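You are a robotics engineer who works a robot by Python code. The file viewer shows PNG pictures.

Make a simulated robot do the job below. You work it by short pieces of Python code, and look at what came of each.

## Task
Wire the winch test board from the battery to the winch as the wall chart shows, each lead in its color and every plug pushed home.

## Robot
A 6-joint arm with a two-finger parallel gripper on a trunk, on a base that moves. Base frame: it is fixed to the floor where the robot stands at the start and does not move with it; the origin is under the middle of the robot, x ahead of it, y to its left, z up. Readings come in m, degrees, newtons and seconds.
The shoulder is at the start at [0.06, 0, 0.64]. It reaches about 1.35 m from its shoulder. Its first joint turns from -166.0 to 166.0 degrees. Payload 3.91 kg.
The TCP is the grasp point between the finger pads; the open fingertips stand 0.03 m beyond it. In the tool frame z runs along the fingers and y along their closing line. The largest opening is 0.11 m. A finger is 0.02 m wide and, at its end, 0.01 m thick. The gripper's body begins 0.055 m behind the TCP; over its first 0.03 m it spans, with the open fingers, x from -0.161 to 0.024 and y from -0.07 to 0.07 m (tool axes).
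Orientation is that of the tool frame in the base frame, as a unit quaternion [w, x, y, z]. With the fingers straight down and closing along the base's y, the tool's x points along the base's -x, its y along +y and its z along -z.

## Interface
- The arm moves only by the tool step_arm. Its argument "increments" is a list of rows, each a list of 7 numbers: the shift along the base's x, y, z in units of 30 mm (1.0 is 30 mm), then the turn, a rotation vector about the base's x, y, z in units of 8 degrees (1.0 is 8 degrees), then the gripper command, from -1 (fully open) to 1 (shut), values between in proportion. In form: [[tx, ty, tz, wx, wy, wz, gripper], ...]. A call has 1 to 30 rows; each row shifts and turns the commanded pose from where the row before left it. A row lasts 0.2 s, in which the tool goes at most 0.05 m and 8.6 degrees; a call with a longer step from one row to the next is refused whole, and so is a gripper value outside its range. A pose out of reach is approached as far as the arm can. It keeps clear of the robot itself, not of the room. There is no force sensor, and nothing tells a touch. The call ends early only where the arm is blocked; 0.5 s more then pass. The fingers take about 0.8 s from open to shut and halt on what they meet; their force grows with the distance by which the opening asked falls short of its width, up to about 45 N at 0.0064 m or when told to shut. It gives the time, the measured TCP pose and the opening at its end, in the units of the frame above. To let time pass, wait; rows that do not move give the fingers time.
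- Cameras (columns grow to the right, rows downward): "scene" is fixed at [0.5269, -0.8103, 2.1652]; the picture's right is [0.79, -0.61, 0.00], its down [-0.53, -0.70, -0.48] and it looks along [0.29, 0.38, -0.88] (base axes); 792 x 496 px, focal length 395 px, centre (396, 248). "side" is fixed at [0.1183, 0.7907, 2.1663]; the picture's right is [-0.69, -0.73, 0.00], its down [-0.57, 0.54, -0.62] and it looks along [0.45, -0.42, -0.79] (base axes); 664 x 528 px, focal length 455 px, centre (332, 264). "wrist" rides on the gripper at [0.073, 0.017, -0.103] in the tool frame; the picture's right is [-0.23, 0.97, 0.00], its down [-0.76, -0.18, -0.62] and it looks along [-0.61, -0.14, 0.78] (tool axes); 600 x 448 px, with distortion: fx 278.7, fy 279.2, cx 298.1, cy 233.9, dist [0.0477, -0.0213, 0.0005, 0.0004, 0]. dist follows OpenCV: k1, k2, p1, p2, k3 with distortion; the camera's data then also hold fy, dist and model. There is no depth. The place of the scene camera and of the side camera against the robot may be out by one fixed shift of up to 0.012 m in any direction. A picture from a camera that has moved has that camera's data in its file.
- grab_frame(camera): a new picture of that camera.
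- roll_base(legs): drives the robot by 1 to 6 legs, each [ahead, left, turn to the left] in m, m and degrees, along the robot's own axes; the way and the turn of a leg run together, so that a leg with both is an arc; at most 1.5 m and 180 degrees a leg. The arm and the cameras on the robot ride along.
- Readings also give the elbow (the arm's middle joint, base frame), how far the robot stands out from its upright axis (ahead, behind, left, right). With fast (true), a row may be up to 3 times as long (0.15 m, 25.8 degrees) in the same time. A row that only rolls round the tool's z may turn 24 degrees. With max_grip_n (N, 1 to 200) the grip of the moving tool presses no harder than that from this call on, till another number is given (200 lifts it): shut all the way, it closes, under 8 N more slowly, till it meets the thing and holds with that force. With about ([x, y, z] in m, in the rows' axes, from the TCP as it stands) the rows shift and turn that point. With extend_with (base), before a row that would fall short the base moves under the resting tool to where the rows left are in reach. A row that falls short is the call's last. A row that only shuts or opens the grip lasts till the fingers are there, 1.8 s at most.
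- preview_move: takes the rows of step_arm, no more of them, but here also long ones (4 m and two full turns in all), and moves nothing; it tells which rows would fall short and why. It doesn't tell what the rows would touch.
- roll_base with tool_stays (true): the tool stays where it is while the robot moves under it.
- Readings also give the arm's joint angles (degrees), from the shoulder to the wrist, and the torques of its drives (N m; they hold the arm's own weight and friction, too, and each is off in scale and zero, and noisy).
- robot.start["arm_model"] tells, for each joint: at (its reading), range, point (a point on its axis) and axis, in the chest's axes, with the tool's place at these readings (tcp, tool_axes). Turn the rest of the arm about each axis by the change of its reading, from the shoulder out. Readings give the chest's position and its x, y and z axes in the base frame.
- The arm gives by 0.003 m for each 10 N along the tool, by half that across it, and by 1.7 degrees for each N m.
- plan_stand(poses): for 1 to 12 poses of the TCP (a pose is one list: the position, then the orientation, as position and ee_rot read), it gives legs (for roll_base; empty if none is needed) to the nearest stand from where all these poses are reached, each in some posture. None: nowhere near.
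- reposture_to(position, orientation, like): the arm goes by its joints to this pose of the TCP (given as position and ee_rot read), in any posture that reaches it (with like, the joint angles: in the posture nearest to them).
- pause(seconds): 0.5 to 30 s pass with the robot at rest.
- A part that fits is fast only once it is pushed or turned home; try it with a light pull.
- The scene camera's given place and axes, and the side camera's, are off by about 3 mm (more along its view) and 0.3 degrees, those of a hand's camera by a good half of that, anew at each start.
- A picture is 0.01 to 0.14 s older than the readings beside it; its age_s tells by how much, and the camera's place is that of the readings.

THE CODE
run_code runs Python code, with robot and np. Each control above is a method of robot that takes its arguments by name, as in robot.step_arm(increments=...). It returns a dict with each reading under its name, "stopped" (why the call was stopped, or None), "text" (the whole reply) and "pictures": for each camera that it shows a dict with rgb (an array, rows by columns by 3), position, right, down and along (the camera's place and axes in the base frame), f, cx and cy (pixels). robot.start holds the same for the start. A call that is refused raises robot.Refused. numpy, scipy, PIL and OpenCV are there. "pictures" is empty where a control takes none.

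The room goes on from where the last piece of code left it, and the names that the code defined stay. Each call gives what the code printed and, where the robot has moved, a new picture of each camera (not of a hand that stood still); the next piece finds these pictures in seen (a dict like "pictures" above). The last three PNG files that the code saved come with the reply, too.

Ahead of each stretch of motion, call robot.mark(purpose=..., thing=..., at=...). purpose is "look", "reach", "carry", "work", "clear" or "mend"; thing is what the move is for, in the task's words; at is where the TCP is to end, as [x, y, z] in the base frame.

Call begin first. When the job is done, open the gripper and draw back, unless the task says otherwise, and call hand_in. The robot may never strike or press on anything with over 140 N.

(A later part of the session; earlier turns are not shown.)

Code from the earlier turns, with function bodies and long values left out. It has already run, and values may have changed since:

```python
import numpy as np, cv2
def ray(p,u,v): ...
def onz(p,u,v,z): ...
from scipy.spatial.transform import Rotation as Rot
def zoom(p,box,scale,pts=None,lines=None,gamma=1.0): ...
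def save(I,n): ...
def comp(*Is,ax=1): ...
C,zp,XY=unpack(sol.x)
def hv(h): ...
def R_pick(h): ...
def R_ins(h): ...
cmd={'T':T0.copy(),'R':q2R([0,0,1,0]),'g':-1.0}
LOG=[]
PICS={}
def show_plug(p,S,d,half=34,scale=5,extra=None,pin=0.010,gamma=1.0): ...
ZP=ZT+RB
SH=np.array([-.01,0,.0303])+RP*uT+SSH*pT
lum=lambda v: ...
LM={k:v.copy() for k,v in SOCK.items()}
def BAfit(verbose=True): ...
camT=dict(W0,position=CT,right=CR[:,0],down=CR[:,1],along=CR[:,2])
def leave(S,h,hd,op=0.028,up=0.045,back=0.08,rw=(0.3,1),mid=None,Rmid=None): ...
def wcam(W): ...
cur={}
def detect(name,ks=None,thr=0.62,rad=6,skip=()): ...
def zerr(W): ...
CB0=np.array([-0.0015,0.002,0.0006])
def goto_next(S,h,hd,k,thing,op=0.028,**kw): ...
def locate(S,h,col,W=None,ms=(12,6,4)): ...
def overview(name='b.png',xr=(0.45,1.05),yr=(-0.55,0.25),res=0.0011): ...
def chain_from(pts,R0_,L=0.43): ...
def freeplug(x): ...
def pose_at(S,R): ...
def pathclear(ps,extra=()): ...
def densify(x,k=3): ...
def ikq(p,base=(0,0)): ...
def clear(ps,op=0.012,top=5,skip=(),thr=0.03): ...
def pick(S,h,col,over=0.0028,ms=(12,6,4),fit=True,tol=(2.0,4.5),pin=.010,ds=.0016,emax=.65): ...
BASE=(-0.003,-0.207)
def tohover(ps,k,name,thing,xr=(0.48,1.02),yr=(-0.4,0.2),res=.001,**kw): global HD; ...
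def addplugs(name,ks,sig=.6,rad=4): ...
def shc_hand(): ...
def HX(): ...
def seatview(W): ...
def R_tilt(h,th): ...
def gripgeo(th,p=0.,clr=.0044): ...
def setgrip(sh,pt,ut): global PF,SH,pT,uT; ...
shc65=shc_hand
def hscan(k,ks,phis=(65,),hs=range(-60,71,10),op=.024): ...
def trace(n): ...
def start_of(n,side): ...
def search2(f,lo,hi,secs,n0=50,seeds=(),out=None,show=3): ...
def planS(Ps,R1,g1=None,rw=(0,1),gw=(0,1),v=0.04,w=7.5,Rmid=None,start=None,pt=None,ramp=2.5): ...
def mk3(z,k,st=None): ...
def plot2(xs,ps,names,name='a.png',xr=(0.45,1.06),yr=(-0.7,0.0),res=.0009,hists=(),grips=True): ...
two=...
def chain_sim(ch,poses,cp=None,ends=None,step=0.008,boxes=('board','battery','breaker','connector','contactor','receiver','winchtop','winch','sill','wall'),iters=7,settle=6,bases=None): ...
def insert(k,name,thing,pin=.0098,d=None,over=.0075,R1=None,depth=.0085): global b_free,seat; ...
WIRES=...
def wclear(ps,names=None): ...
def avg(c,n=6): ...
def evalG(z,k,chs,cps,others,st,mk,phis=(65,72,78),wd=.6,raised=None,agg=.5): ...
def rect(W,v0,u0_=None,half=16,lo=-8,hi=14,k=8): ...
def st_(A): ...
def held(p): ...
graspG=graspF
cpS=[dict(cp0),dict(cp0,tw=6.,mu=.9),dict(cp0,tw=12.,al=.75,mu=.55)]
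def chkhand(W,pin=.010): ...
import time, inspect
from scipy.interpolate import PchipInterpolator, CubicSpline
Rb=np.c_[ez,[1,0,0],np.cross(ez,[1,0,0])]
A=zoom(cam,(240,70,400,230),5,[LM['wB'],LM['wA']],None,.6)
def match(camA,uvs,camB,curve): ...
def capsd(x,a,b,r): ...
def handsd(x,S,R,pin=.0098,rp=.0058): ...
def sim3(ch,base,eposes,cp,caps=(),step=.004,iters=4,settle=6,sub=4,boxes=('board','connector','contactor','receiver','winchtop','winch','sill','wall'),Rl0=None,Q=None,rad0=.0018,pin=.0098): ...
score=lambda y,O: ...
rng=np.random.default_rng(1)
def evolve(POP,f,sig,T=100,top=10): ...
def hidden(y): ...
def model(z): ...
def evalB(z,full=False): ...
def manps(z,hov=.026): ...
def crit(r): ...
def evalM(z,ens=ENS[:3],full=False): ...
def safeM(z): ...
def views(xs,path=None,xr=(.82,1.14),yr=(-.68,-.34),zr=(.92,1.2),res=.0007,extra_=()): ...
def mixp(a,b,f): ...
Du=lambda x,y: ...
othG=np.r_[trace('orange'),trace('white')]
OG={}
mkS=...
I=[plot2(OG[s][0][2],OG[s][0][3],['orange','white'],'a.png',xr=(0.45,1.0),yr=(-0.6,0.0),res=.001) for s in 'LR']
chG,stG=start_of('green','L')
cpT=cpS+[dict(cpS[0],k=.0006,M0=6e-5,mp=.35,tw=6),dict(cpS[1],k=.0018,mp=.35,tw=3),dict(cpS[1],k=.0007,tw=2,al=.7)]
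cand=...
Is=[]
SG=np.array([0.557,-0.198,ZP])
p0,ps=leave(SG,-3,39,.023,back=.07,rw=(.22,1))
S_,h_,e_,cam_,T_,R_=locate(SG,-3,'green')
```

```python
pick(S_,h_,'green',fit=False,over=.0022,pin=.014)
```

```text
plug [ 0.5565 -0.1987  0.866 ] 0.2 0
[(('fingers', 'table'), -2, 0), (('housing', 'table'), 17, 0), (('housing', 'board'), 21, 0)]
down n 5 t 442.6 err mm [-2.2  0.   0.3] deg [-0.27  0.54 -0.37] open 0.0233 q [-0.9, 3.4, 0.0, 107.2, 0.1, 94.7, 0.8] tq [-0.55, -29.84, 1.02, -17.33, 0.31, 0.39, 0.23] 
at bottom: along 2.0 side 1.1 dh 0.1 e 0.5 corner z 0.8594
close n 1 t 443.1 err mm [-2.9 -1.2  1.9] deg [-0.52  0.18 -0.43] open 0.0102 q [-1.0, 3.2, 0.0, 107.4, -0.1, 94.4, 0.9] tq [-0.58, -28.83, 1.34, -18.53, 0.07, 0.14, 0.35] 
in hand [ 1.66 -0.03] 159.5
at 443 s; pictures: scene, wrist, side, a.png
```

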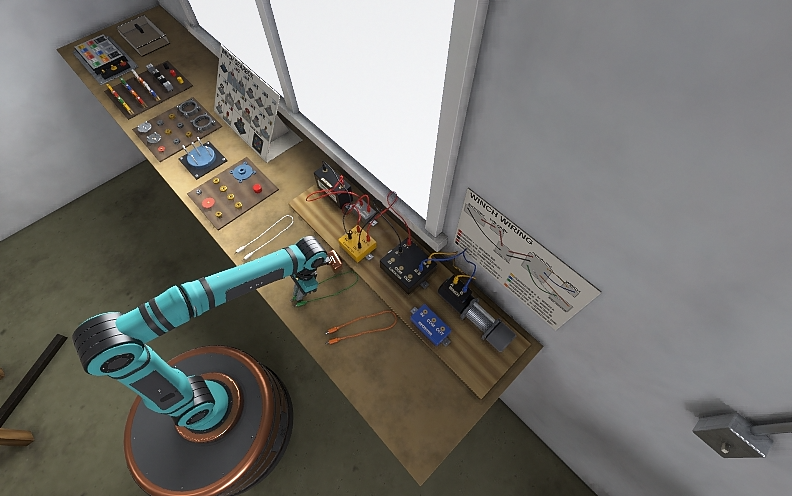

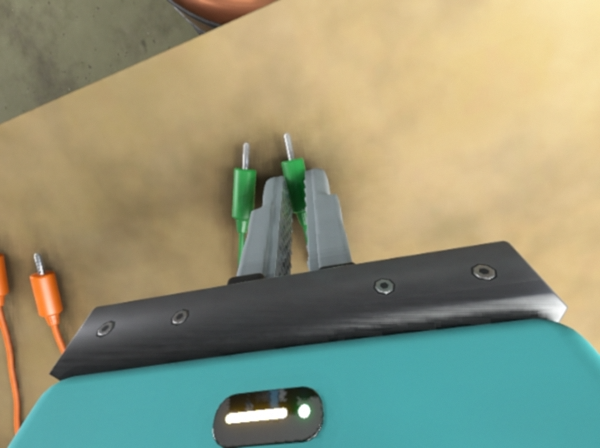

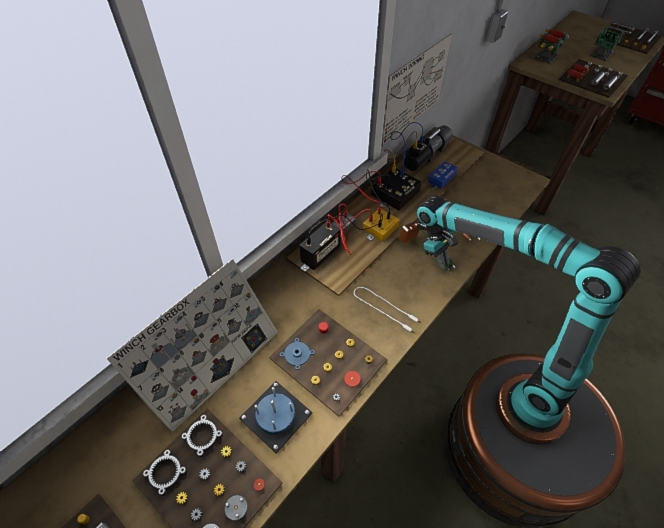

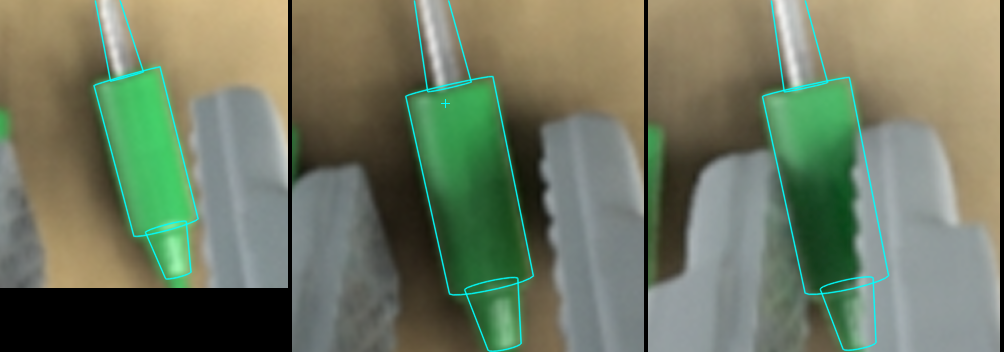

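```python
print([(l['r']['opening'],round(l['r']['time_s'])) for l in LOG if l['tag']=='close'])
print([(l['tag'],l['r']['opening']) for l in LOG if l['tag'].startswith('hover')])
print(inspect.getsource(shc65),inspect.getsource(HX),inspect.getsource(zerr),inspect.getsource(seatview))
W=avg('wrist',4);HANDV=157.5
print(W['position'],wcam(W)[1]+wcam(W)[2]@HX(),HX())
save(chkhand(W,.014),'a.png')
```

```text
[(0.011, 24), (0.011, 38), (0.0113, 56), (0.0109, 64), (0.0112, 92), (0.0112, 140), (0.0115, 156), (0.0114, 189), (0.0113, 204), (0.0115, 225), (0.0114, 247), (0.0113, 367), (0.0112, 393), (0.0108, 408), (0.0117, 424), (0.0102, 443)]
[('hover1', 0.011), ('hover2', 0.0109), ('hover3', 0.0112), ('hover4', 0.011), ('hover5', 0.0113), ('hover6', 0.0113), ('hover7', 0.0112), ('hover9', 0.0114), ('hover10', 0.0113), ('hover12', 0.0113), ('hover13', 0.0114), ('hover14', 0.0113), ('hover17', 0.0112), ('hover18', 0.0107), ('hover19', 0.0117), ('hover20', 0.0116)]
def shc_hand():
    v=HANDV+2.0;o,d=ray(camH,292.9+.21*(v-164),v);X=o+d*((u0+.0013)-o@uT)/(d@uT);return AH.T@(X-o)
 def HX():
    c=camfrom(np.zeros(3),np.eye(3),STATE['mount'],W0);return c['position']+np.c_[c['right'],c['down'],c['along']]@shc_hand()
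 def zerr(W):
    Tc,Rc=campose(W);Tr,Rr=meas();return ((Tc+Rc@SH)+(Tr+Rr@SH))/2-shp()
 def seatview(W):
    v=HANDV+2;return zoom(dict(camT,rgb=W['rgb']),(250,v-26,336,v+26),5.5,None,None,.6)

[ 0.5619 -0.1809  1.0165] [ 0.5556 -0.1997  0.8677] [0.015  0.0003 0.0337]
at 443 s; pictures: a.png
```

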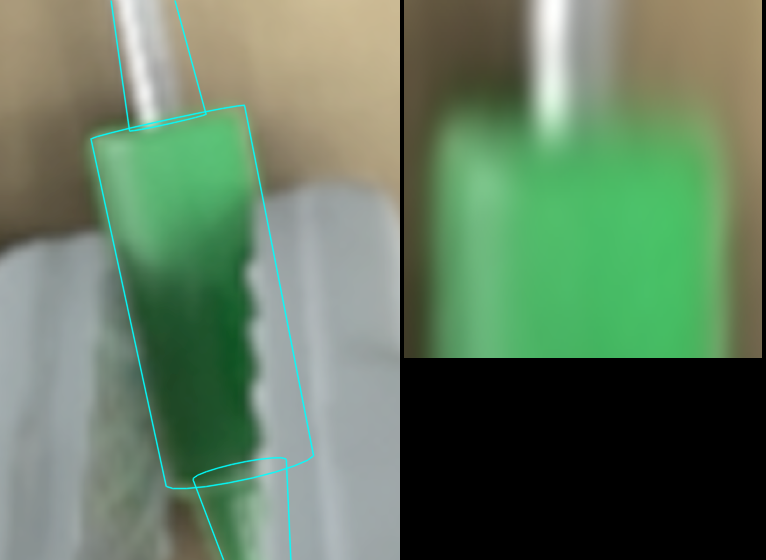

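```python
def mkS(z,k,st=None,hov=.027):
    st=st or cmd;goal=LM[k]+[0,0,hov]-CB0;a=st['T']+st['R']@SH
    return planS([a+[0,0,.06],z[0:3],z[3:6],(z[3:6]+LM[k]+[0,0,.09])/2,goal+[0,0,.05],goal],R_ins(z[8]),Rmid=R_tilt(z[6],z[7]),rw=(0.02,.9),v=.042,start=st)
ps=mkS(np.array([.62,-.23,.98,.81,-.33,1.03,5,20,16]),'IN');print(len(ps),clear(ps[2:],.012,4),wclear(ps),[np.round(ikq(p,BASE)).tolist() for p in ps[::3]])
tohover(ps,'IN','hover21','green lead, plug for contactor IN',xr=(0.5,1.1),yr=(-0.65,0.0),res=.00085)
save(chkhand(cur['wrist'],.014),'c.png')
```

```text
18 [(('fingers', 'contactor'), 29, 15)] {} [[8.0, 100.0, 1.0], [6.0, 98.0, 1.0], [4.0, 80.0, 1.0], [2.0, 60.0, 1.0], [4.0, 42.0, 1.0], [12.0, 31.0, 1.0]]
hover21 n 18 t 447.3 err mm [-1.9  2.  -0.9] deg [0.1  0.33 0.03] open 0.0102 q [14.1, 8.3, 0.0, 102.2, 75.2, 28.4, -87.2] tq [-0.66, -35.34, 1.19, -20.42, 0.72, -0.13, 0.37]
at 447 s; pictures: scene, wrist, side, a.png, b.png, c.png
```

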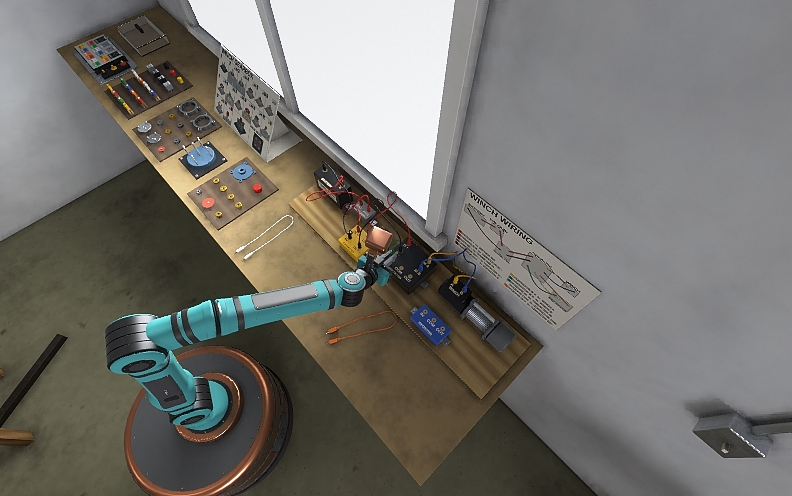

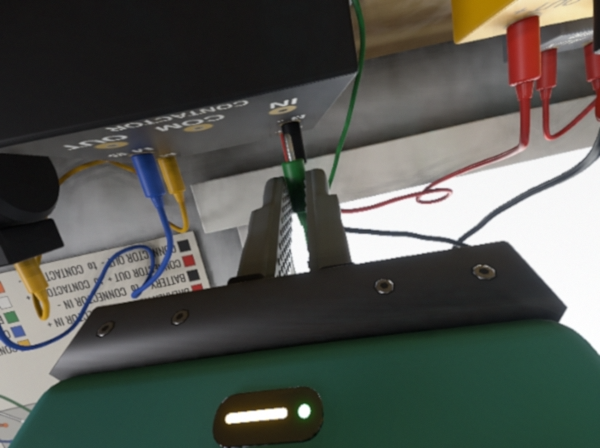

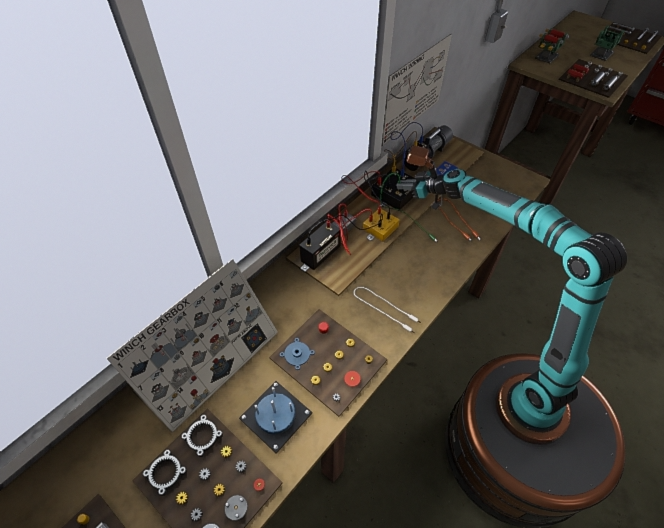

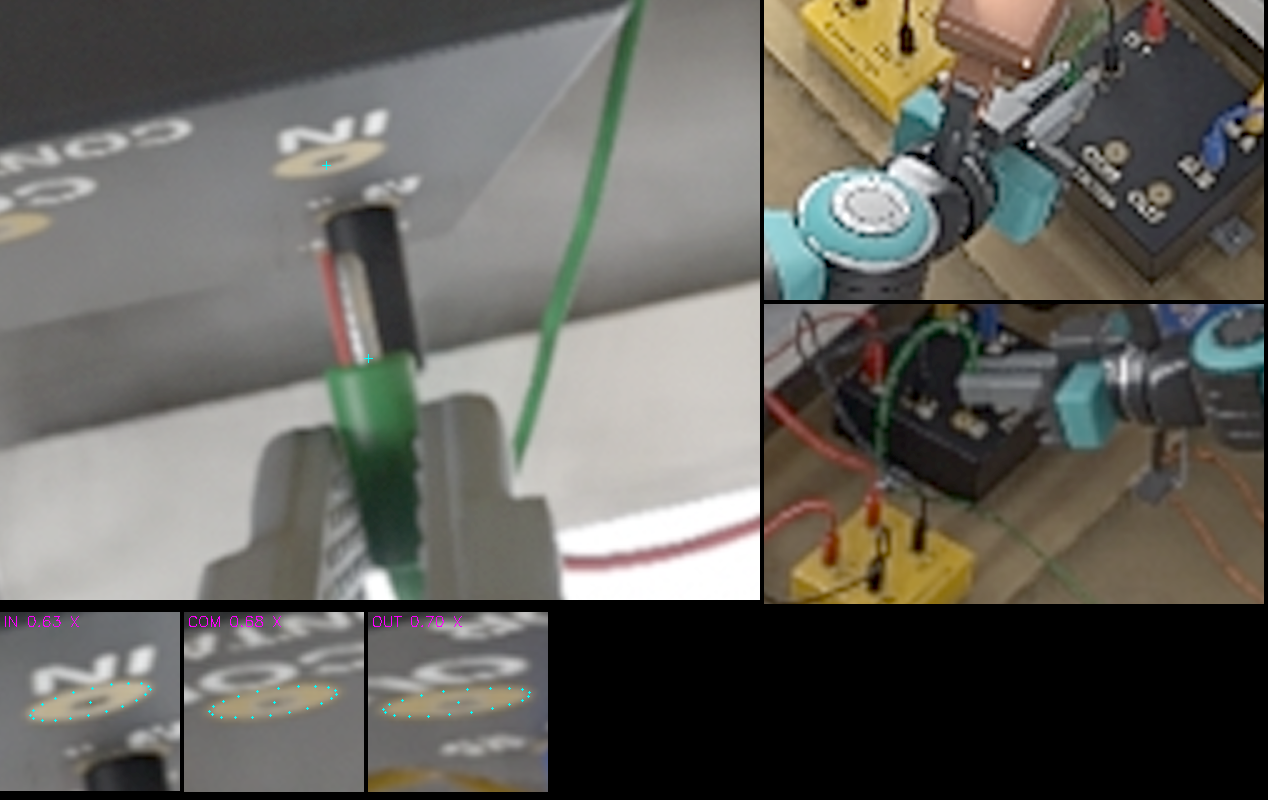

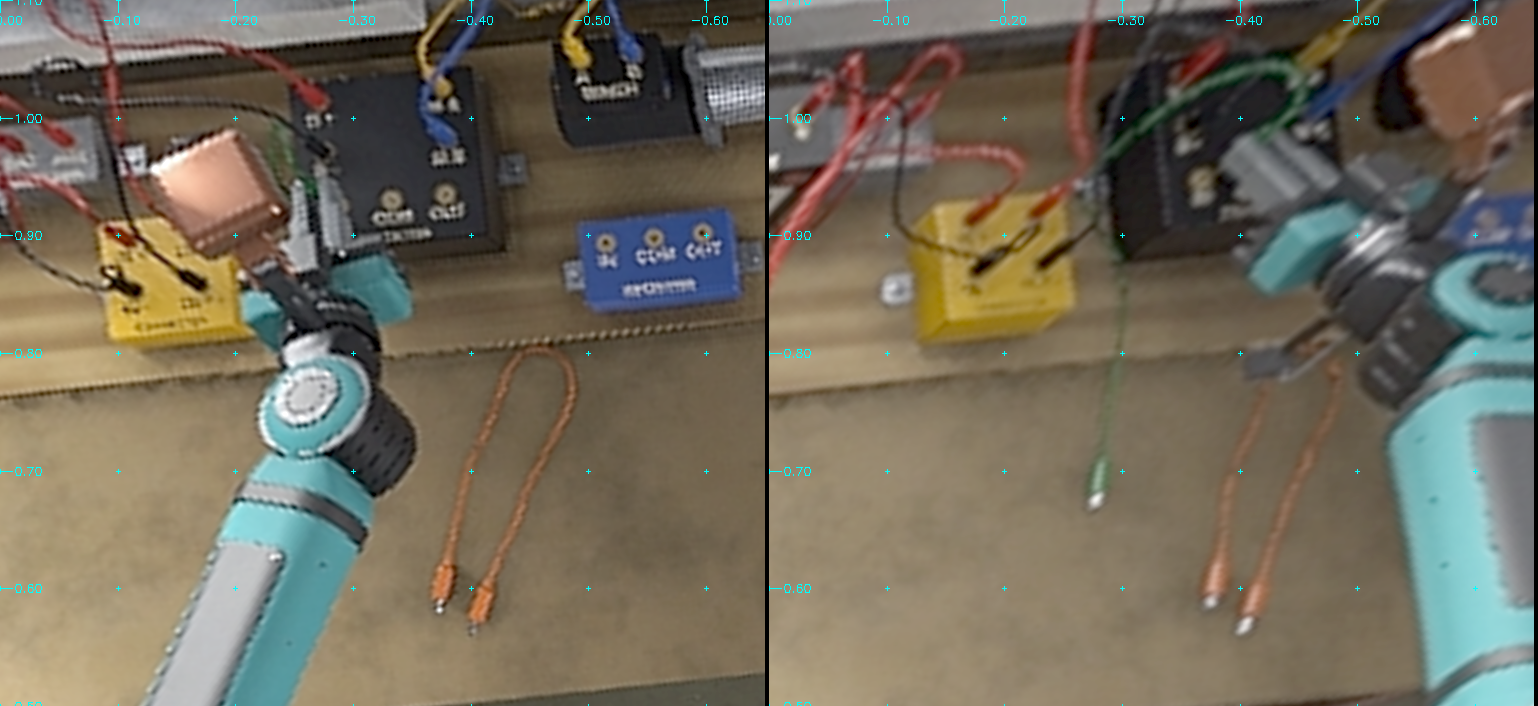

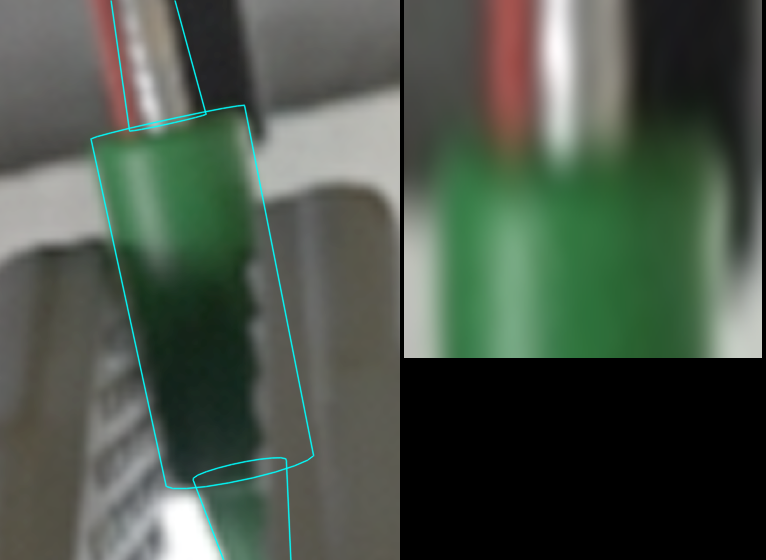

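```python
Tl=detect('hover21',['IN','COM','OUT'],thr=.72);I1=addplugs('hover21',['MB','MA','out+']);OFFS=BAfit()
HANDV=158.7
d,sg=OFFS('hover21','IN',shc_hand());print((d*1e3).round(1),(sg*1e3).round(1),[LM[k].round(4) for k in('IN','COM','OUT')])
W=avg('wrist',6);save(comp(comp(Tl,I1),chkhand(W,.014),ax=0),'a.png')
```

```text
hover21 MB 1.46 [ 1.1 -0.2]
hover21 MA 1.58 [-0.1 -1.2]
hover21 out+ 1.69 [-0.6 -0.5]
BA rms 0.83 mount [ 1.7  0.  -4.  -2.1 -3.7 -2.1] cb [-2.4  1.2  0.6] ep [ 0.7  0.  -1.5] bad []
[  2.    0.6 -25.6] [0.3 0.1 0.1] [array([ 0.9056, -0.312 ,  0.9284]), array([ 0.9103, -0.3557,  0.9284]), array([ 0.915 , -0.3994,  0.9284])]
at 447 s; pictures: a.png
```

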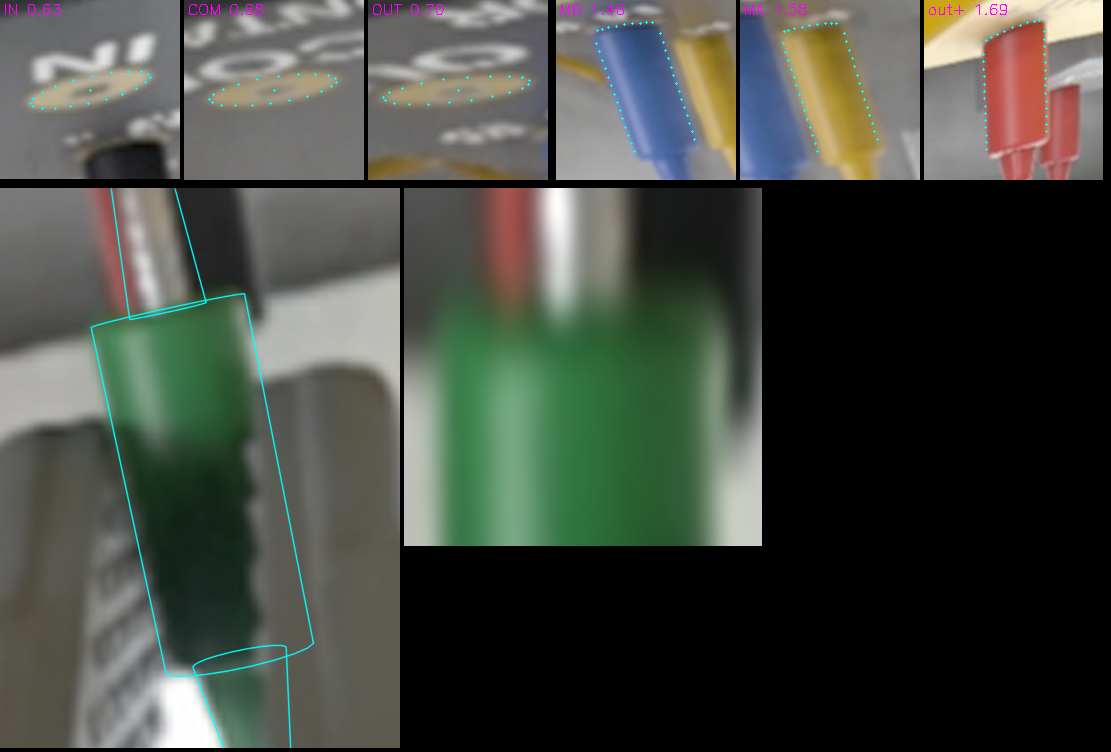

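```python
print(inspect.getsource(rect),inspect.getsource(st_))
Wb_=[l for l in LOG if l['tag']=='close'][-1]['r']['pictures']['wrist'];W=avg('wrist',10)
def lum(I): g=cv2.cvtColor(I,cv2.COLOR_RGB2GRAY);g=cv2.normalize(g,None,0,255,cv2.NORM_MINMAX);return np.dstack([(255*(g/255.)**.6).astype(np.uint8)]*3)
A=[zoom(dict(camT,rgb=w['rgb']),(272,128,316,222),8,gamma=.8) for w in (Wb_,W)]
save(comp(*A,*[lum(a) for a in A]),'a.png')
```

```text
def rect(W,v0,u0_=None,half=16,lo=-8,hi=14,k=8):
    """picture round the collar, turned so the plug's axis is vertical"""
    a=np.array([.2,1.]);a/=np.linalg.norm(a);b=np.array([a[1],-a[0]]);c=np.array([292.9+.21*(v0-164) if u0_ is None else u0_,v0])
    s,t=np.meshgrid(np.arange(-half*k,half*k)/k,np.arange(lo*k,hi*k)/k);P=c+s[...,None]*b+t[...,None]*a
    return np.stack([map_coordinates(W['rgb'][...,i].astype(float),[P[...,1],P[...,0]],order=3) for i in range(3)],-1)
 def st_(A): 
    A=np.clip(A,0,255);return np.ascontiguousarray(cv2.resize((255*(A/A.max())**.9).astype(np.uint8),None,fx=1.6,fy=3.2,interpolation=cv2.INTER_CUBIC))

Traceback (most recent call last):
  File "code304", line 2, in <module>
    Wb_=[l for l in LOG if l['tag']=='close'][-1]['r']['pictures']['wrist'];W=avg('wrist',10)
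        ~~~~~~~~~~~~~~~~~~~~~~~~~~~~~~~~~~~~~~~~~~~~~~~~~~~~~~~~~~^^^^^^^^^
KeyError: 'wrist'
at 447 s; pictures: none, as the robot has not moved
```

```python
W=avg('wrist',10)
def lum(I): g=cv2.cvtColor(I,cv2.COLOR_RGB2GRAY);g=cv2.normalize(g,None,0,255,cv2.NORM_MINMAX);return np.dstack([(255*(g/255.)**.6).astype(np.uint8)]*3)
A=np.clip(rect(W,160.7,half=15,lo=-32,hi=14,k=16),0,255).astype(np.uint8);B_=np.clip(rect(PICS['hover20']['wrist'],163.9,half=15,lo=-32,hi=14,k=16),0,255).astype(np.uint8)
save(comp(A,lum(A),lum(B_)),'a.png')
g=rect(W,160.7,half=15,lo=-8,hi=8,k=2)@[.299,.587,.114]
print(g[::2,::2].round().astype(int)[3:13,3:28])
```

```text
[[ 60  60  59  56  58  72  82  74  85 157 203 150 103 104 104  74  33  17  17  17  17  17  16  17  22]
 [ 59  58  57  55  57  73  81  71  86 159 207 160 105 102 106  78  34  17  17  16  16  16  16  17  22]
 [ 55  55  55  54  56  70  79  73  80 136 188 154 105 103 109  80  33  16  17  16  15  16  16  17  23]
 [ 52  52  54  53  54  66  77  74  75 119 171 144 104 101 103  73  34  21  21  20  19  19  18  16  23]
 [ 48  52  54  54  54  60  70  68  68 105 152 129  90  85  85  65  41  32  31  32  33  35  33  22  23]
 [ 52  60  62  61  59  61  68  64  59  73  95  85  65  62  62  53  43  38  39  42  44  51  55  43  27]
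 [ 67  71  71  70  70  73  75  73  69  65  65  62  58  56  54  51  48  45  45  47  50  62  78  69  35]
 [ 98  85  76  77  83  90  96  96  88  79  71  67  65  62  59  56  54  52  51  53  57  73  97  83  40]
 [123  97  78  79  88 102 112 111  99  86  76  70  68  65  62  59  56  54  54  55  60  79 105  84  46]
 [134 101  78  78  89 104 116 114 100  86  76  70  68  65  62  59  56  54  54  56  60  79 104  92  75]]
at 447 s; pictures: a.png
```

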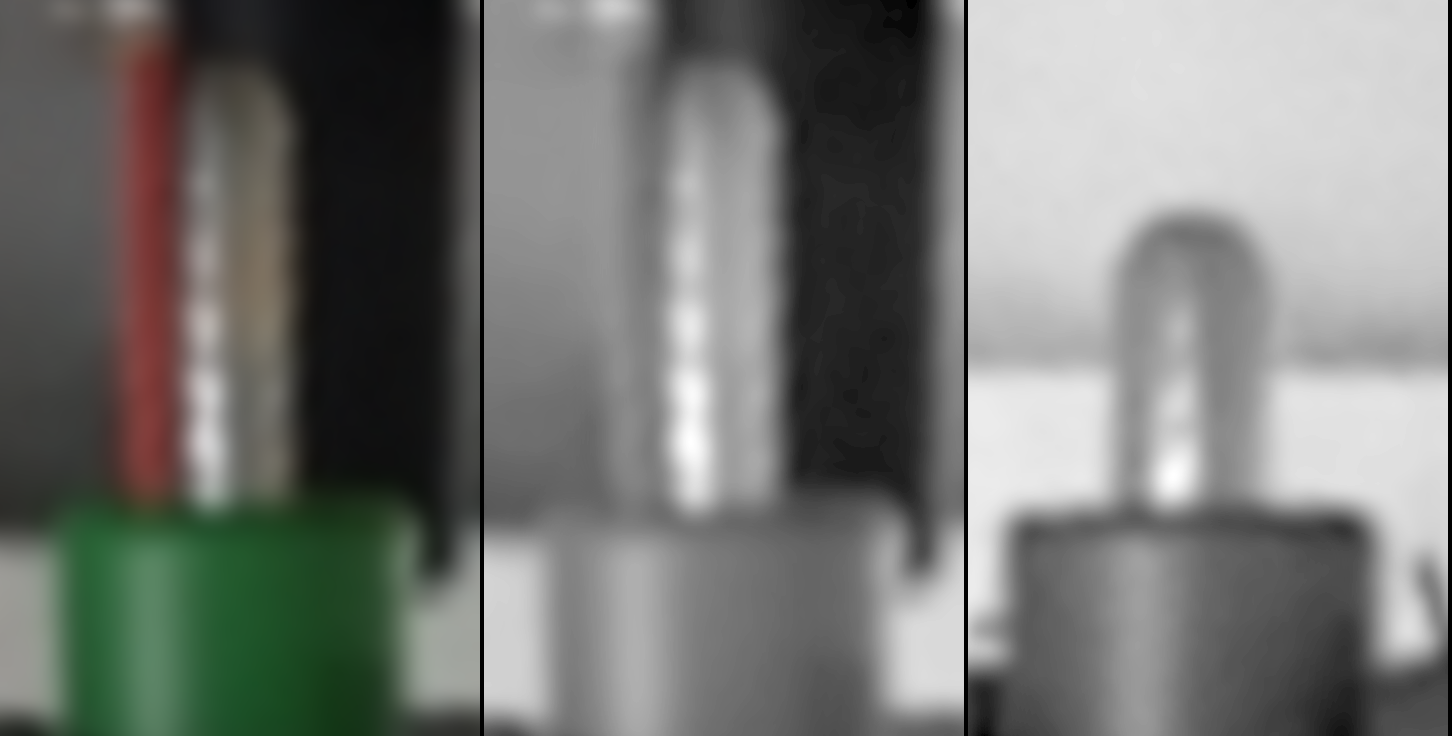

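```python
ok=insert('IN','hover21','green plug in contactor IN',pin=.0142,d=d,over=.009,depth=.0085);print(ok)
```

```text
d [  2.    0.6 -25.6]
half n 5 t 448.7 err mm [-2.7  1.2  0.6] deg [ 0.41 -0.04  0.06] open 0.0103 q [14.1, 9.0, 0.0, 103.5, 79.4, 28.2, -91.7] tq [0.94, -33.95, 0.94, -16.71, -0.3, -0.73, 0.47] 
lag 1.3
home n 5 t 449.9 err mm [-3.4  0.8  8.5] deg [ 0.43 -0.88  0.  ] open 0.0103 q [14.2, 9.3, 0.0, 104.4, 83.3, 28.1, -95.8] tq [2.24, -20.99, 0.83, -7.85, -1.23, -1.0, 0.42] 
gap -0.2
pull n 4 t 450.8 err mm [-2.7  1.2 -3.7] deg [0.47 0.42 0.3 ] open 0.0103 q [14.2, 9.3, 0.0, 103.7, 79.4, 28.4, -91.9] tq [2.89, -37.62, 0.72, -22.54, 1.26, -1.55, 0.01] 
gap in pull -0.9
True
at 451 s; pictures: scene, wrist, side, a.png
```

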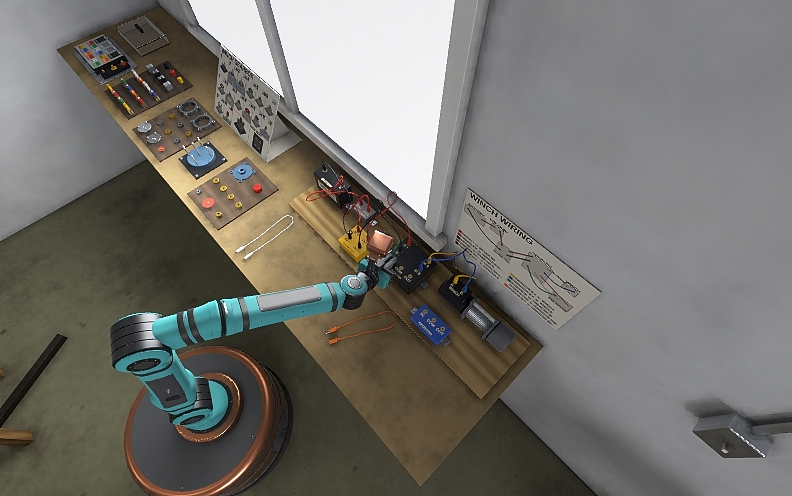

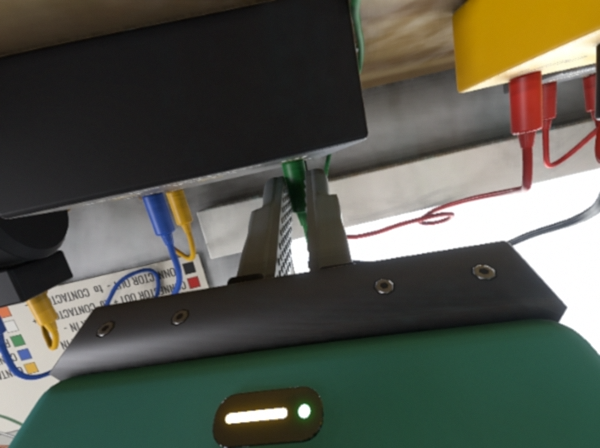

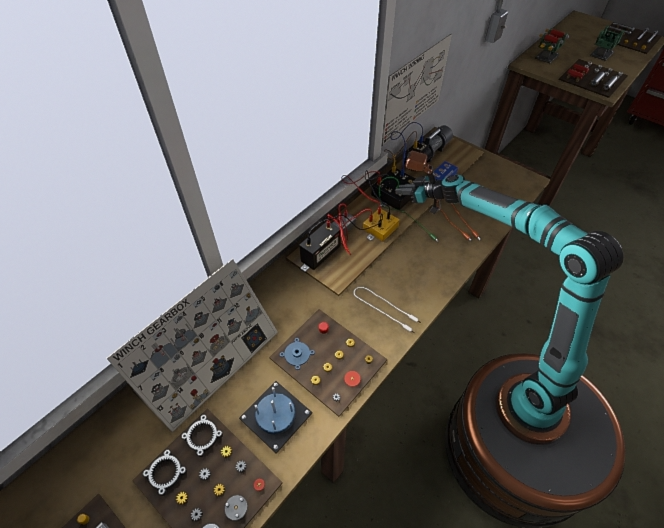

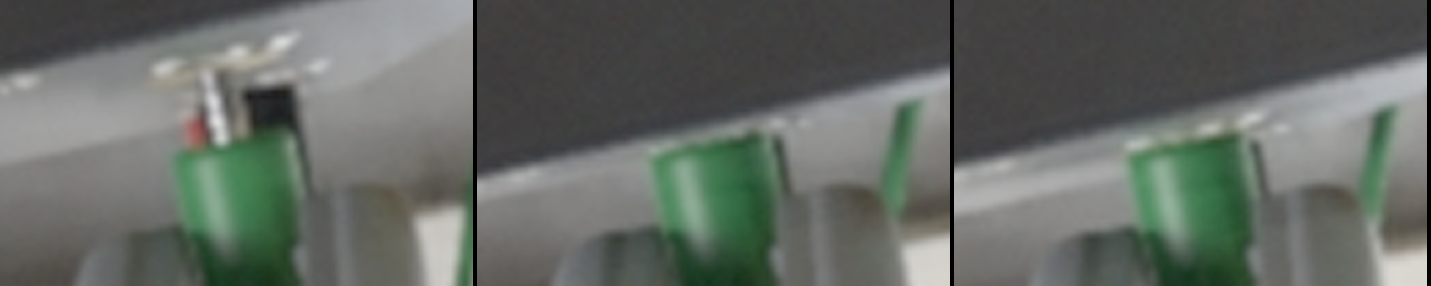

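```python
cur['scene']=avg('scene',6);cur['side']=avg('side',6);bx=two(np.array([.82,-.29,.9]),44,8)
overview(xr=(0.6,0.95),yr=(-0.45,-0.15),res=.0005)
```

```text
at 451 s; pictures: a.png, b.png
```

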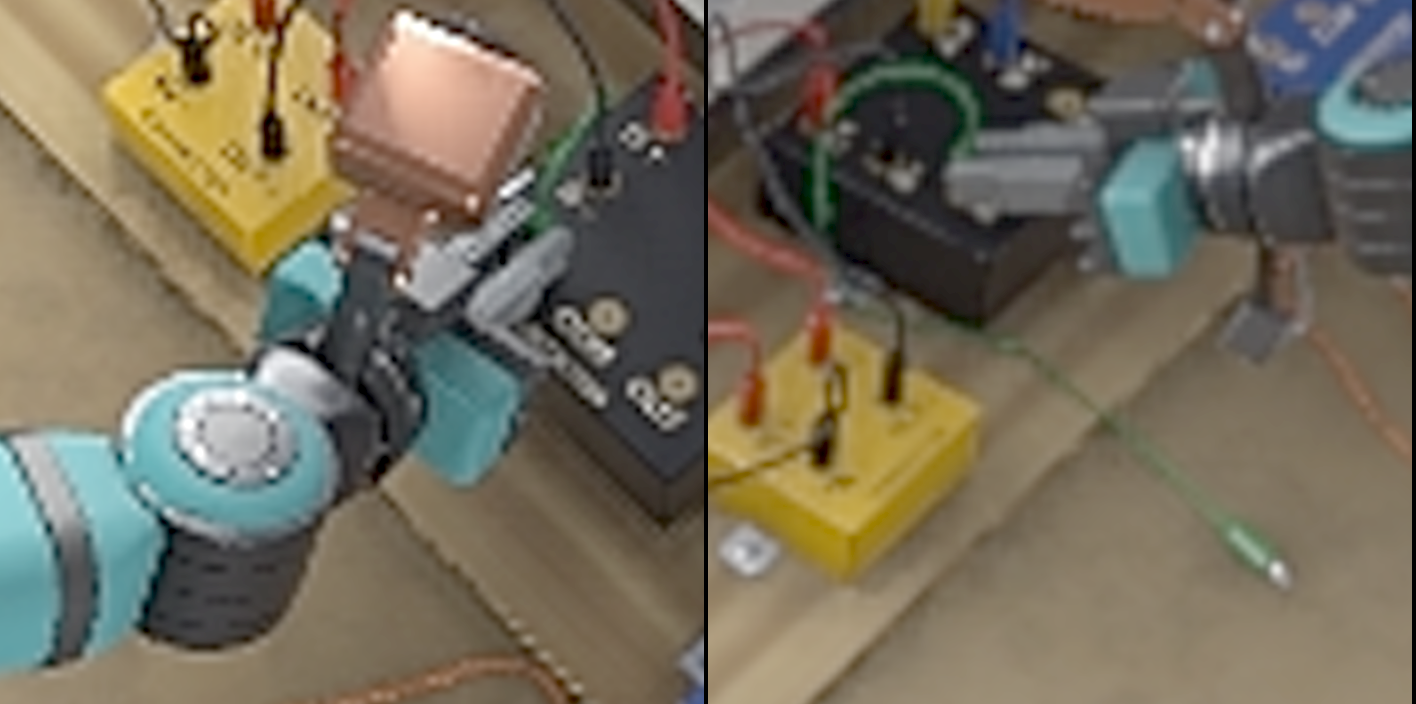

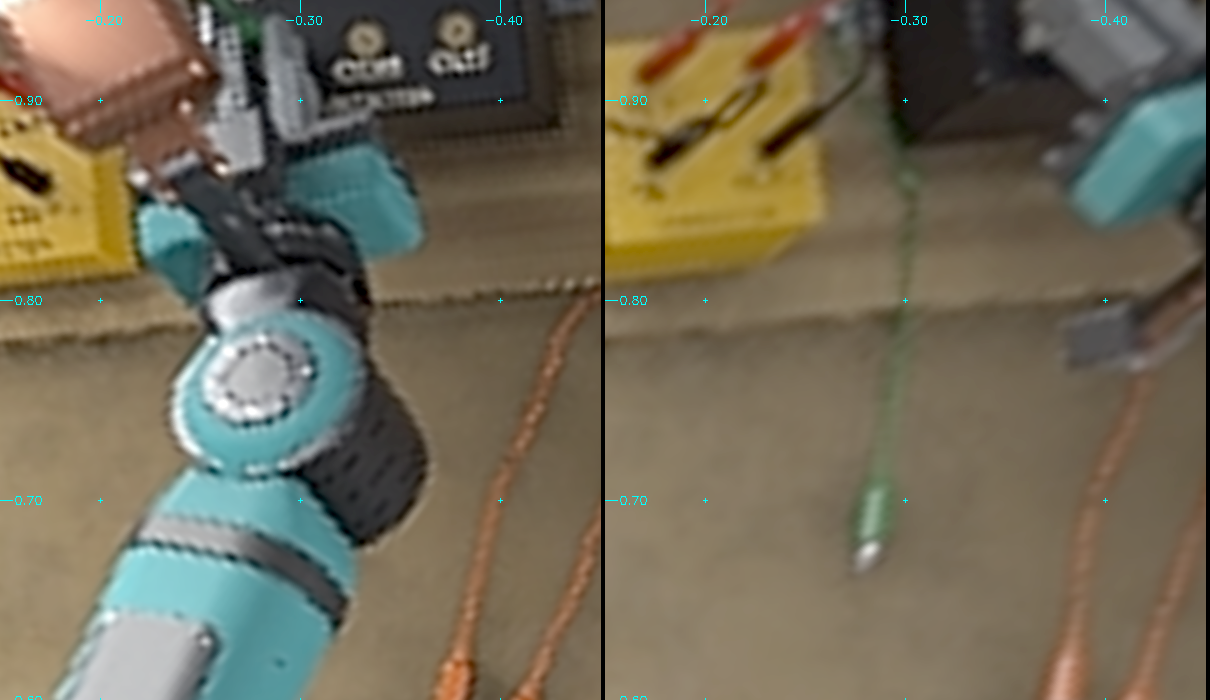

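```python
SG=np.array([0.679,-0.283,ZP]);hG=-10
for h in (-5,-10,-15):
  for th in (-25,-22,-19):
    R=R_tilt(h,th);print(h,th,clear([{'T':SG-R@gripgeo(th)[0],'R':R,'g':0}],.028,4)[1:])
# wire trace: IN top -> left side of the contactor -> free plug
Dq=lambda x,y:((x-708)/8+bx[1][0],y/8+bx[1][1])
def onplane(p,uv,n,c): o,d=ray(p,*uv);return o+d*((c-o@n)/(d@n))
print([onz(C['D'],*Dq(*q),z).round(3) for q,z in [((1222,522),.864),((1110,422),.872),((1010,345),.876),((930,322),.876),((860,295),.88)]])
print(match(C['S'],[(560/8+bx[0][0],165/8+bx[0][1]),(590/8+bx[0][0],118/8+bx[0][1])],C['D'],[Dq(*q) for q in [(968,140),(962,95),(915,68),(860,82),(825,125),(820,200),(830,260)]]).round(3))
camN=wcam(cur['wrist'])[0];print(match(camN,[(330,165),(362,60),(357,10)],C['D'],[Dq(*q) for q in [(825,125),(820,200),(830,260),(860,295),(930,322),(1010,345)]]).round(3))
```

```text
-5 -25 [(('fingers', 'table'), -1, 0), (('housing', 'board'), 6, 0), (('housing', 'table'), 18, 0)]
-5 -22 [(('fingers', 'table'), -1, 0), (('housing', 'board'), 15, 0), (('housing', 'plug IN'), 22, 0)]
-5 -19 [(('fingers', 'table'), -1, 0), (('housing', 'plug IN'), 23, 0), (('housing', 'board'), 24, 0)]
-10 -25 [(('fingers', 'table'), -1, 0), (('housing', 'board'), 6, 0), (('housing', 'table'), 18, 0)]
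-10 -22 [(('fingers', 'table'), -1, 0), (('housing', 'board'), 15, 0), (('housing', 'plug IN'), 25, 0)]
-10 -19 [(('fingers', 'table'), -1, 0), (('housing', 'plug IN'), 23, 0), (('housing', 'board'), 24, 0)]
-15 -25 [(('fingers', 'table'), -1, 0), (('housing', 'board'), 6, 0), (('housing', 'table'), 18, 0)]
-15 -22 [(('fingers', 'table'), -1, 0), (('housing', 'board'), 15, 0), (('housing', 'plug IN'), 20, 0)]
-15 -19 [(('fingers', 'table'), -1, 0), (('housing', 'plug IN'), 22, 0), (('housing', 'board'), 24, 0)]
[array([ 0.713, -0.288,  0.864]), array([ 0.788, -0.293,  0.872]), array([ 0.854, -0.294,  0.876]), array([ 0.891, -0.277,  0.876]), array([ 0.926, -0.262,  0.88 ])]
[[ 0.92  -0.31   0.989  0.1  ]
 [ 0.942 -0.302  0.993  0.1  ]]
[[ 0.968 -0.273  0.934  0.1  ]
 [ 0.916 -0.26   0.883  0.1  ]
 [ 0.87  -0.282  0.88   0.1  ]]
at 451 s; pictures: none, as the robot has not moved
```

```python
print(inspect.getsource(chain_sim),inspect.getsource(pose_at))
psG=list(ps);chG0,stG0=chG,pose_at(np.array([0.5565,-0.1987,ZP]),R_pick(.2))
obsG=np.array([[.92,-.31,.989],[.942,-.302,.993],[.968,-.273,.934],[.916,-.261,.882],[.87,-.283,.879],[.85,-.295,.876],[.788,-.293,.872],[.713,-.288,.865]])
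def cpz(z): return dict(k=.00115*np.exp(z[0]),M0=1e-4*np.exp(z[1]),tw=np.exp(z[2]),al=np.clip(z[3],0,1.05),mp=.25*np.exp(z[4]),mu=.7*np.exp(z[5]),lim=9,vs=8)
finG=pose_at(LM['IN'],psG[-1]['R'])
def evG(z,full=False):
    x,Rl,hist=chain_sim(chG0,[dict(stG0)]+psG+[finG],cpz(z),step=.014,iters=5,settle=8);e=score(densify(x,4),obsG);e2=np.linalg.norm(x[-1]-SG)
    c=np.sqrt(np.mean(e**2)+e2**2*.5)*1e3+np.linalg.norm(z[[4,5]])*1.5;return (c,x,Rl,e,e2) if full else c
PG=[];t0=time.time()
while time.time()-t0<50:
    z=np.array([rng.normal(-.3,.8),rng.normal(0,1),rng.normal(1,1.3),rng.uniform(0,1),rng.normal(0,.4),rng.normal(0,.2)]);PG.append((evG(z),z))
sigG=np.array([.3,.4,.5,.12,.2,.1]);evolve(PG,evG,sigG,70)
for c,z in PG[:8]: print(round(c,1),z.round(2))
c,x,Rl,e,e2=evG(PG[0][1],True);print(cpz(PG[0][1]),(e*1e3).round(),e2,freeplug(x))
```

```text
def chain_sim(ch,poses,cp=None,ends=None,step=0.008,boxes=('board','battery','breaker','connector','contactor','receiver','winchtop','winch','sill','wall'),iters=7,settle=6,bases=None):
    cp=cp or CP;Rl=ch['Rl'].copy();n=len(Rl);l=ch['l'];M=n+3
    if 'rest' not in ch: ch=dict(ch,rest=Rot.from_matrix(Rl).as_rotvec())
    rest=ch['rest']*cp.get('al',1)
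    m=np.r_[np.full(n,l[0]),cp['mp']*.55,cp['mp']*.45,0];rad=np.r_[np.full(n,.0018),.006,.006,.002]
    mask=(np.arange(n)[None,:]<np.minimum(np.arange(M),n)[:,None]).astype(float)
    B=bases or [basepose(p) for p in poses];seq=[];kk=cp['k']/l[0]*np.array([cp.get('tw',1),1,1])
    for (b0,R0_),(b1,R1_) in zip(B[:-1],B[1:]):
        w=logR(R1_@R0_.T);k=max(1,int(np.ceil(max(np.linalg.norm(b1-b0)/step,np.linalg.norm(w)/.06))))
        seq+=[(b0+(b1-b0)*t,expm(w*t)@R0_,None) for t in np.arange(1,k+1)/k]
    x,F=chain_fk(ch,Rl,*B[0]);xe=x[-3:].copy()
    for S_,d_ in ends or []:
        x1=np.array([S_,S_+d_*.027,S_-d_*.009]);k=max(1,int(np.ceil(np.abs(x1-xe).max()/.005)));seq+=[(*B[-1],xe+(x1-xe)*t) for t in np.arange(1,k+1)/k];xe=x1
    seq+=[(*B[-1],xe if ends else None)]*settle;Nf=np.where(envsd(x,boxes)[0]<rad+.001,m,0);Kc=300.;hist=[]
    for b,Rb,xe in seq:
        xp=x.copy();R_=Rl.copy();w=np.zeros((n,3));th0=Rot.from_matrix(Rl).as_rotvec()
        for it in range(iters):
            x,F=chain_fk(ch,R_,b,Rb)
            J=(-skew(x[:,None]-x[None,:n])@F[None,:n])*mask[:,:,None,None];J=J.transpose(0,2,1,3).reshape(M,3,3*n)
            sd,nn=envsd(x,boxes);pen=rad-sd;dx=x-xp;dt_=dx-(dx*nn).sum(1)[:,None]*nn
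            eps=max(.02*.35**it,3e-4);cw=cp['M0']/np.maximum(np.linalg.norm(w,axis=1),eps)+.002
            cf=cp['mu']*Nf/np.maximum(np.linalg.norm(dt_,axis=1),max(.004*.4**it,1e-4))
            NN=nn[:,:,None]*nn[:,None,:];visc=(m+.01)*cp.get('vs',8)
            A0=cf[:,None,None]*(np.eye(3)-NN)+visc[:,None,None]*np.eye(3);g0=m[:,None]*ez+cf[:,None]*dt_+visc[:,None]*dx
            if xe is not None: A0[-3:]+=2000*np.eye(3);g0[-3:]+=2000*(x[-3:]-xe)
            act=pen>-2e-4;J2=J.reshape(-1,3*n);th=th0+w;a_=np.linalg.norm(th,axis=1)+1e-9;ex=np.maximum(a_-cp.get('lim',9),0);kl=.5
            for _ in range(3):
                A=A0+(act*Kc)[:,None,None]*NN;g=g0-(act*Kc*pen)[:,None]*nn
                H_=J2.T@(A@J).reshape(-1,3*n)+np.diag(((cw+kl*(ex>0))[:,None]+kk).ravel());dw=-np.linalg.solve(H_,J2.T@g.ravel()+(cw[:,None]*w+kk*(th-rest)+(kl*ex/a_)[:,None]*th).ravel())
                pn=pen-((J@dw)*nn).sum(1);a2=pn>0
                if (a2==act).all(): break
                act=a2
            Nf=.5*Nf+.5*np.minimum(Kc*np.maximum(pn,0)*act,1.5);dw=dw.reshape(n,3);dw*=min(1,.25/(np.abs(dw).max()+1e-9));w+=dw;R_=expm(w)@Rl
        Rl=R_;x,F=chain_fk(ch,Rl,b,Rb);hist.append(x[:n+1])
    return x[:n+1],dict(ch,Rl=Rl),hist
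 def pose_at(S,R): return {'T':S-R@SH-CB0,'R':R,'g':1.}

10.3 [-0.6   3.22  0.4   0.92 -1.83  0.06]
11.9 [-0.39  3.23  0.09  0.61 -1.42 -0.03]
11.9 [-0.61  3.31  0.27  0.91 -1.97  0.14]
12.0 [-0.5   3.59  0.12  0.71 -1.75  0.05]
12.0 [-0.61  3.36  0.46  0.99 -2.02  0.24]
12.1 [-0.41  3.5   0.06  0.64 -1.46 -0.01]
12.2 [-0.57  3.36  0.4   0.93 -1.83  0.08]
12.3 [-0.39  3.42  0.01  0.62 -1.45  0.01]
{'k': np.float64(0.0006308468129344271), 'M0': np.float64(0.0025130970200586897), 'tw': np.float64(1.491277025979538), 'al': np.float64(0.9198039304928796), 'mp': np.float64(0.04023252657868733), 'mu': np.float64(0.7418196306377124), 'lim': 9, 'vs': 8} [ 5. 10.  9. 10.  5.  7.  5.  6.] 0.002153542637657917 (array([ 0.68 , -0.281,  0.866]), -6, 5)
at 451 s; pictures: none, as the robot has not moved
```

```python
def mkchain(pts,S,wd):
    pts=np.r_[np.array(pts,float),[S+wd*.036]];s_=np.r_[0,np.cumsum(np.linalg.norm(np.diff(pts,axis=0),axis=1))]
    dense=np.r_[CubicSpline(s_,pts,bc_type=((1,[0,0,1.]),(1,-wd)))(np.linspace(0,s_[-1],200)),[S]];return chain_from(dense,Rb),(dense[0],Rb)
trG=[LM['IN']+[0,0,.036],[.92,-.31,.989],[.942,-.302,.993],[.963,-.288,.972],[.968,-.273,.934],[.95,-.262,.898],[.916,-.262,.881],[.87,-.283,.878],[.85,-.292,.876],[.788,-.293,.874]]
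chT,baseT=mkchain(trG,SG,hv(-8));print(chT['l'].sum())
def plugcaps(ks): return [(LM[k]+[0,0,.002],LM[k]+[0,0,.03],.0058) for k in ks]+[(LM[k]+[0,0,.03],LM[k]+[0,0,.06],.003) for k in ks]
def variants(chT,baseT,restU,pose0,caps,obs,n=5,secs=30,pin=.014):
    restT=Rot.from_matrix(chT['Rl']).as_rotvec();out=[];t0=time.time()
    while time.time()-t0<secs:
        ph=rng.uniform(0,2*np.pi)+rng.normal(0,.5)*np.linspace(0,1,len(restU));a=rng.uniform(.3,.9);b=rng.uniform(0,1-a)
        rU=np.c_[np.zeros(len(ph)),np.cos(ph)*restU[:,1]-np.sin(ph)*restU[:,2],np.sin(ph)*restU[:,1]+np.cos(ph)*restU[:,2]]
        ch=dict(chT,rest=a*rU+b*restT);cp_=dict(k=.0009*np.exp(rng.normal(0,.5)),M0=np.exp(rng.uniform(np.log(1e-4),np.log(1e-3))),tw=np.exp(rng.normal(.7,.7)),al=1,mu=.8,vs=8)
        r=sim3(ch,baseT,[pose0]*2,cp_,caps,settle=14,pin=pin,rad0=.0015);out.append((np.sqrt(np.mean(score(r['y'],obs)**2))+.002*np.log(cp_['M0']/1e-4),ch,cp_,r,ph[0]))
    out.sort(key=lambda o:o[0]);print(len(out),[(round(o[0]*1e3,1),round(o[4],1),round(o[2]['M0']*1e4,1)) for o in out[:n]]);return [o[1:4] for o in out[:n]]
def gripstate(S,h,th,p=0):
    sh,pt,ut=gripgeo(th,p);setgrip(sh,pt,ut);R=R_tilt(h,th);return {'T':S-R@sh-CB0,'R':R,'g':1.}
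stT=gripstate(SG,-8,-22);restUG=Rot.from_matrix(chG0['Rl']).as_rotvec();capsG=plugcaps(['B-','B+','MB','MA','out+','out-'])
EG=variants(chT,baseT,restUG,held(stT),capsG,obsG)
EG.append((dict(chT),dict(k=.00063,M0=.002,tw=1.5,al=.9,mu=.75,vs=8),None))
def future(ks,hs=(12,25,38)): return {k:[(LM[k]-R@SH,R) for R in map(R_ins,hs)] for k in ks}
def intr(y,FU):
    """least clearance of the wire from the future pin/finger volumes, and from the rest of the hand"""
    o=[]
    for k,P_ in FU.items():
        col=capsd(y,LM[k],LM[k]+[0,0,.05],.006)[0].min();fin_=max(min(handsd(y,T+R@SH+[0,0,dz],R)[0].min() for dz in (0,.025)) for T,R in P_);o.append((col,fin_))
    return np.array(o)
def carryZ(z,k,st,hov=.027):
    goal=LM[k]+[0,0,hov]-CB0;a=st['T']+st['R']@SH
    return planS([a+[-.002,0,.06],z[0:3],z[3:6],goal+[0,0,.06],goal+[0,0,.02],goal],R_ins(z[8]),Rmid=R_tilt(z[6],z[7]),rw=(.05,.88),v=.042,start=st)
def eval2(z,k,st,E,base,caps,FU,full=False):
    ps=carryZ(z,k,st);pc=pathclear(ps[2::2]+ps[-1:])
    if pc<.012 and not full: return 100-pc*1e3
    qs=[ikq(p,BASE) for p in ps[1::3]]
    if any(q is None or q[1]>111 for q in qs) and not full: return 120
    ep=[held(st)]+[held(p) for p in ps]+[(LM[k],ps[-1]['R'])];out=[];cs=[];tight=max(np.linalg.norm(e[0]+[0,0,.036]-base[0]) for e in ep[3:])
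    for ch,cp_,r0 in E:
        r=sim3(ch,base,ep,cp_,caps,Rl0=None if r0 is None else r0['Rl'],Q=None if r0 is None else r0['Q'],step=.008,rad0=.0015,pin=.014,settle=5);y=r['y']
        low=y[:,2]<LM[k][2]+.03;d=np.linalg.norm(y[low,:2]-LM[k][:2],axis=1).min() if low.any() else .1;I=intr(y,FU) if FU else np.ones((1,2))
        cs.append([np.maximum(0,.025-d)*1e3*1.5+min(r['hf'],1)*10,np.maximum(0,.02-I[:,0]).sum()*1e3,np.maximum(0,.012-I[:,1]).sum()*1e3*.5]);out.append(r)
    cs=np.array(cs);c=cs.sum(1).mean()+.3*len(ps)+max(0,tight-.31)*500
    return (c,cs,out,ps) if full else c
FU=future(['COM','OUT','rCOM','rOUT'])
cands={'low':[.70,-.36,.97,.78,-.50,1.0,5,20,20],'high':[.71,-.33,1.10,.82,-.48,1.16,5,20,20],'highrear':[.74,-.31,1.10,.92,-.48,1.16,5,30,20],'mid':[.71,-.34,1.04,.82,-.50,1.08,5,20,20]};Is=[]
for n,z in cands.items():
    c,cs,out,ps2=eval2(np.array(z),'rIN',stT,EG,baseT,capsG,FU,True);print(n,round(c,1),len(ps2),cs.round().tolist())
    Is.append(views([r['x'] for r in out],[held(p)[0] for p in ps2],xr=(.68,1.08),yr=(-.66,-.2),zr=(.85,1.17),res=.0016))
save(comp(comp(*Is[:2],ax=0),comp(*Is[2:],ax=0)),'a.png')
```

```text
0.45382145797803036
357 [(np.float64(10.1), np.float64(3.1), np.float64(1.0)), (np.float64(10.1), np.float64(2.6), np.float64(1.1)), (np.float64(10.2), np.float64(3.5), np.float64(1.0)), (np.float64(10.4), np.float64(2.5), np.float64(1.0)), (np.float64(10.4), np.float64(1.7), np.float64(1.3))]
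low 25.6 18 [[0.0, 0.0, 3.0], [0.0, 0.0, 6.0], [0.0, 41.0, 16.0], [0.0, 0.0, 13.0], [0.0, 17.0, 16.0], [0.0, 0.0, 10.0]]
high 43.1 20 [[0.0, 25.0, 13.0], [0.0, 29.0, 10.0], [0.0, 21.0, 8.0], [0.0, 23.0, 13.0], [0.0, 23.0, 15.0], [0.0, 28.0, 14.0]]
highrear 40.1 21 [[0.0, 26.0, 13.0], [0.0, 32.0, 11.0], [0.0, 0.0, 0.0], [0.0, 32.0, 14.0], [0.0, 20.0, 7.0], [0.0, 33.0, 14.0]]
mid 43.2 19 [[0.0, 20.0, 14.0], [0.0, 32.0, 14.0], [0.0, 31.0, 9.0], [0.0, 29.0, 16.0], [0.0, 19.0, 16.0], [0.0, 12.0, 14.0]]
at 451 s; pictures: a.png
```

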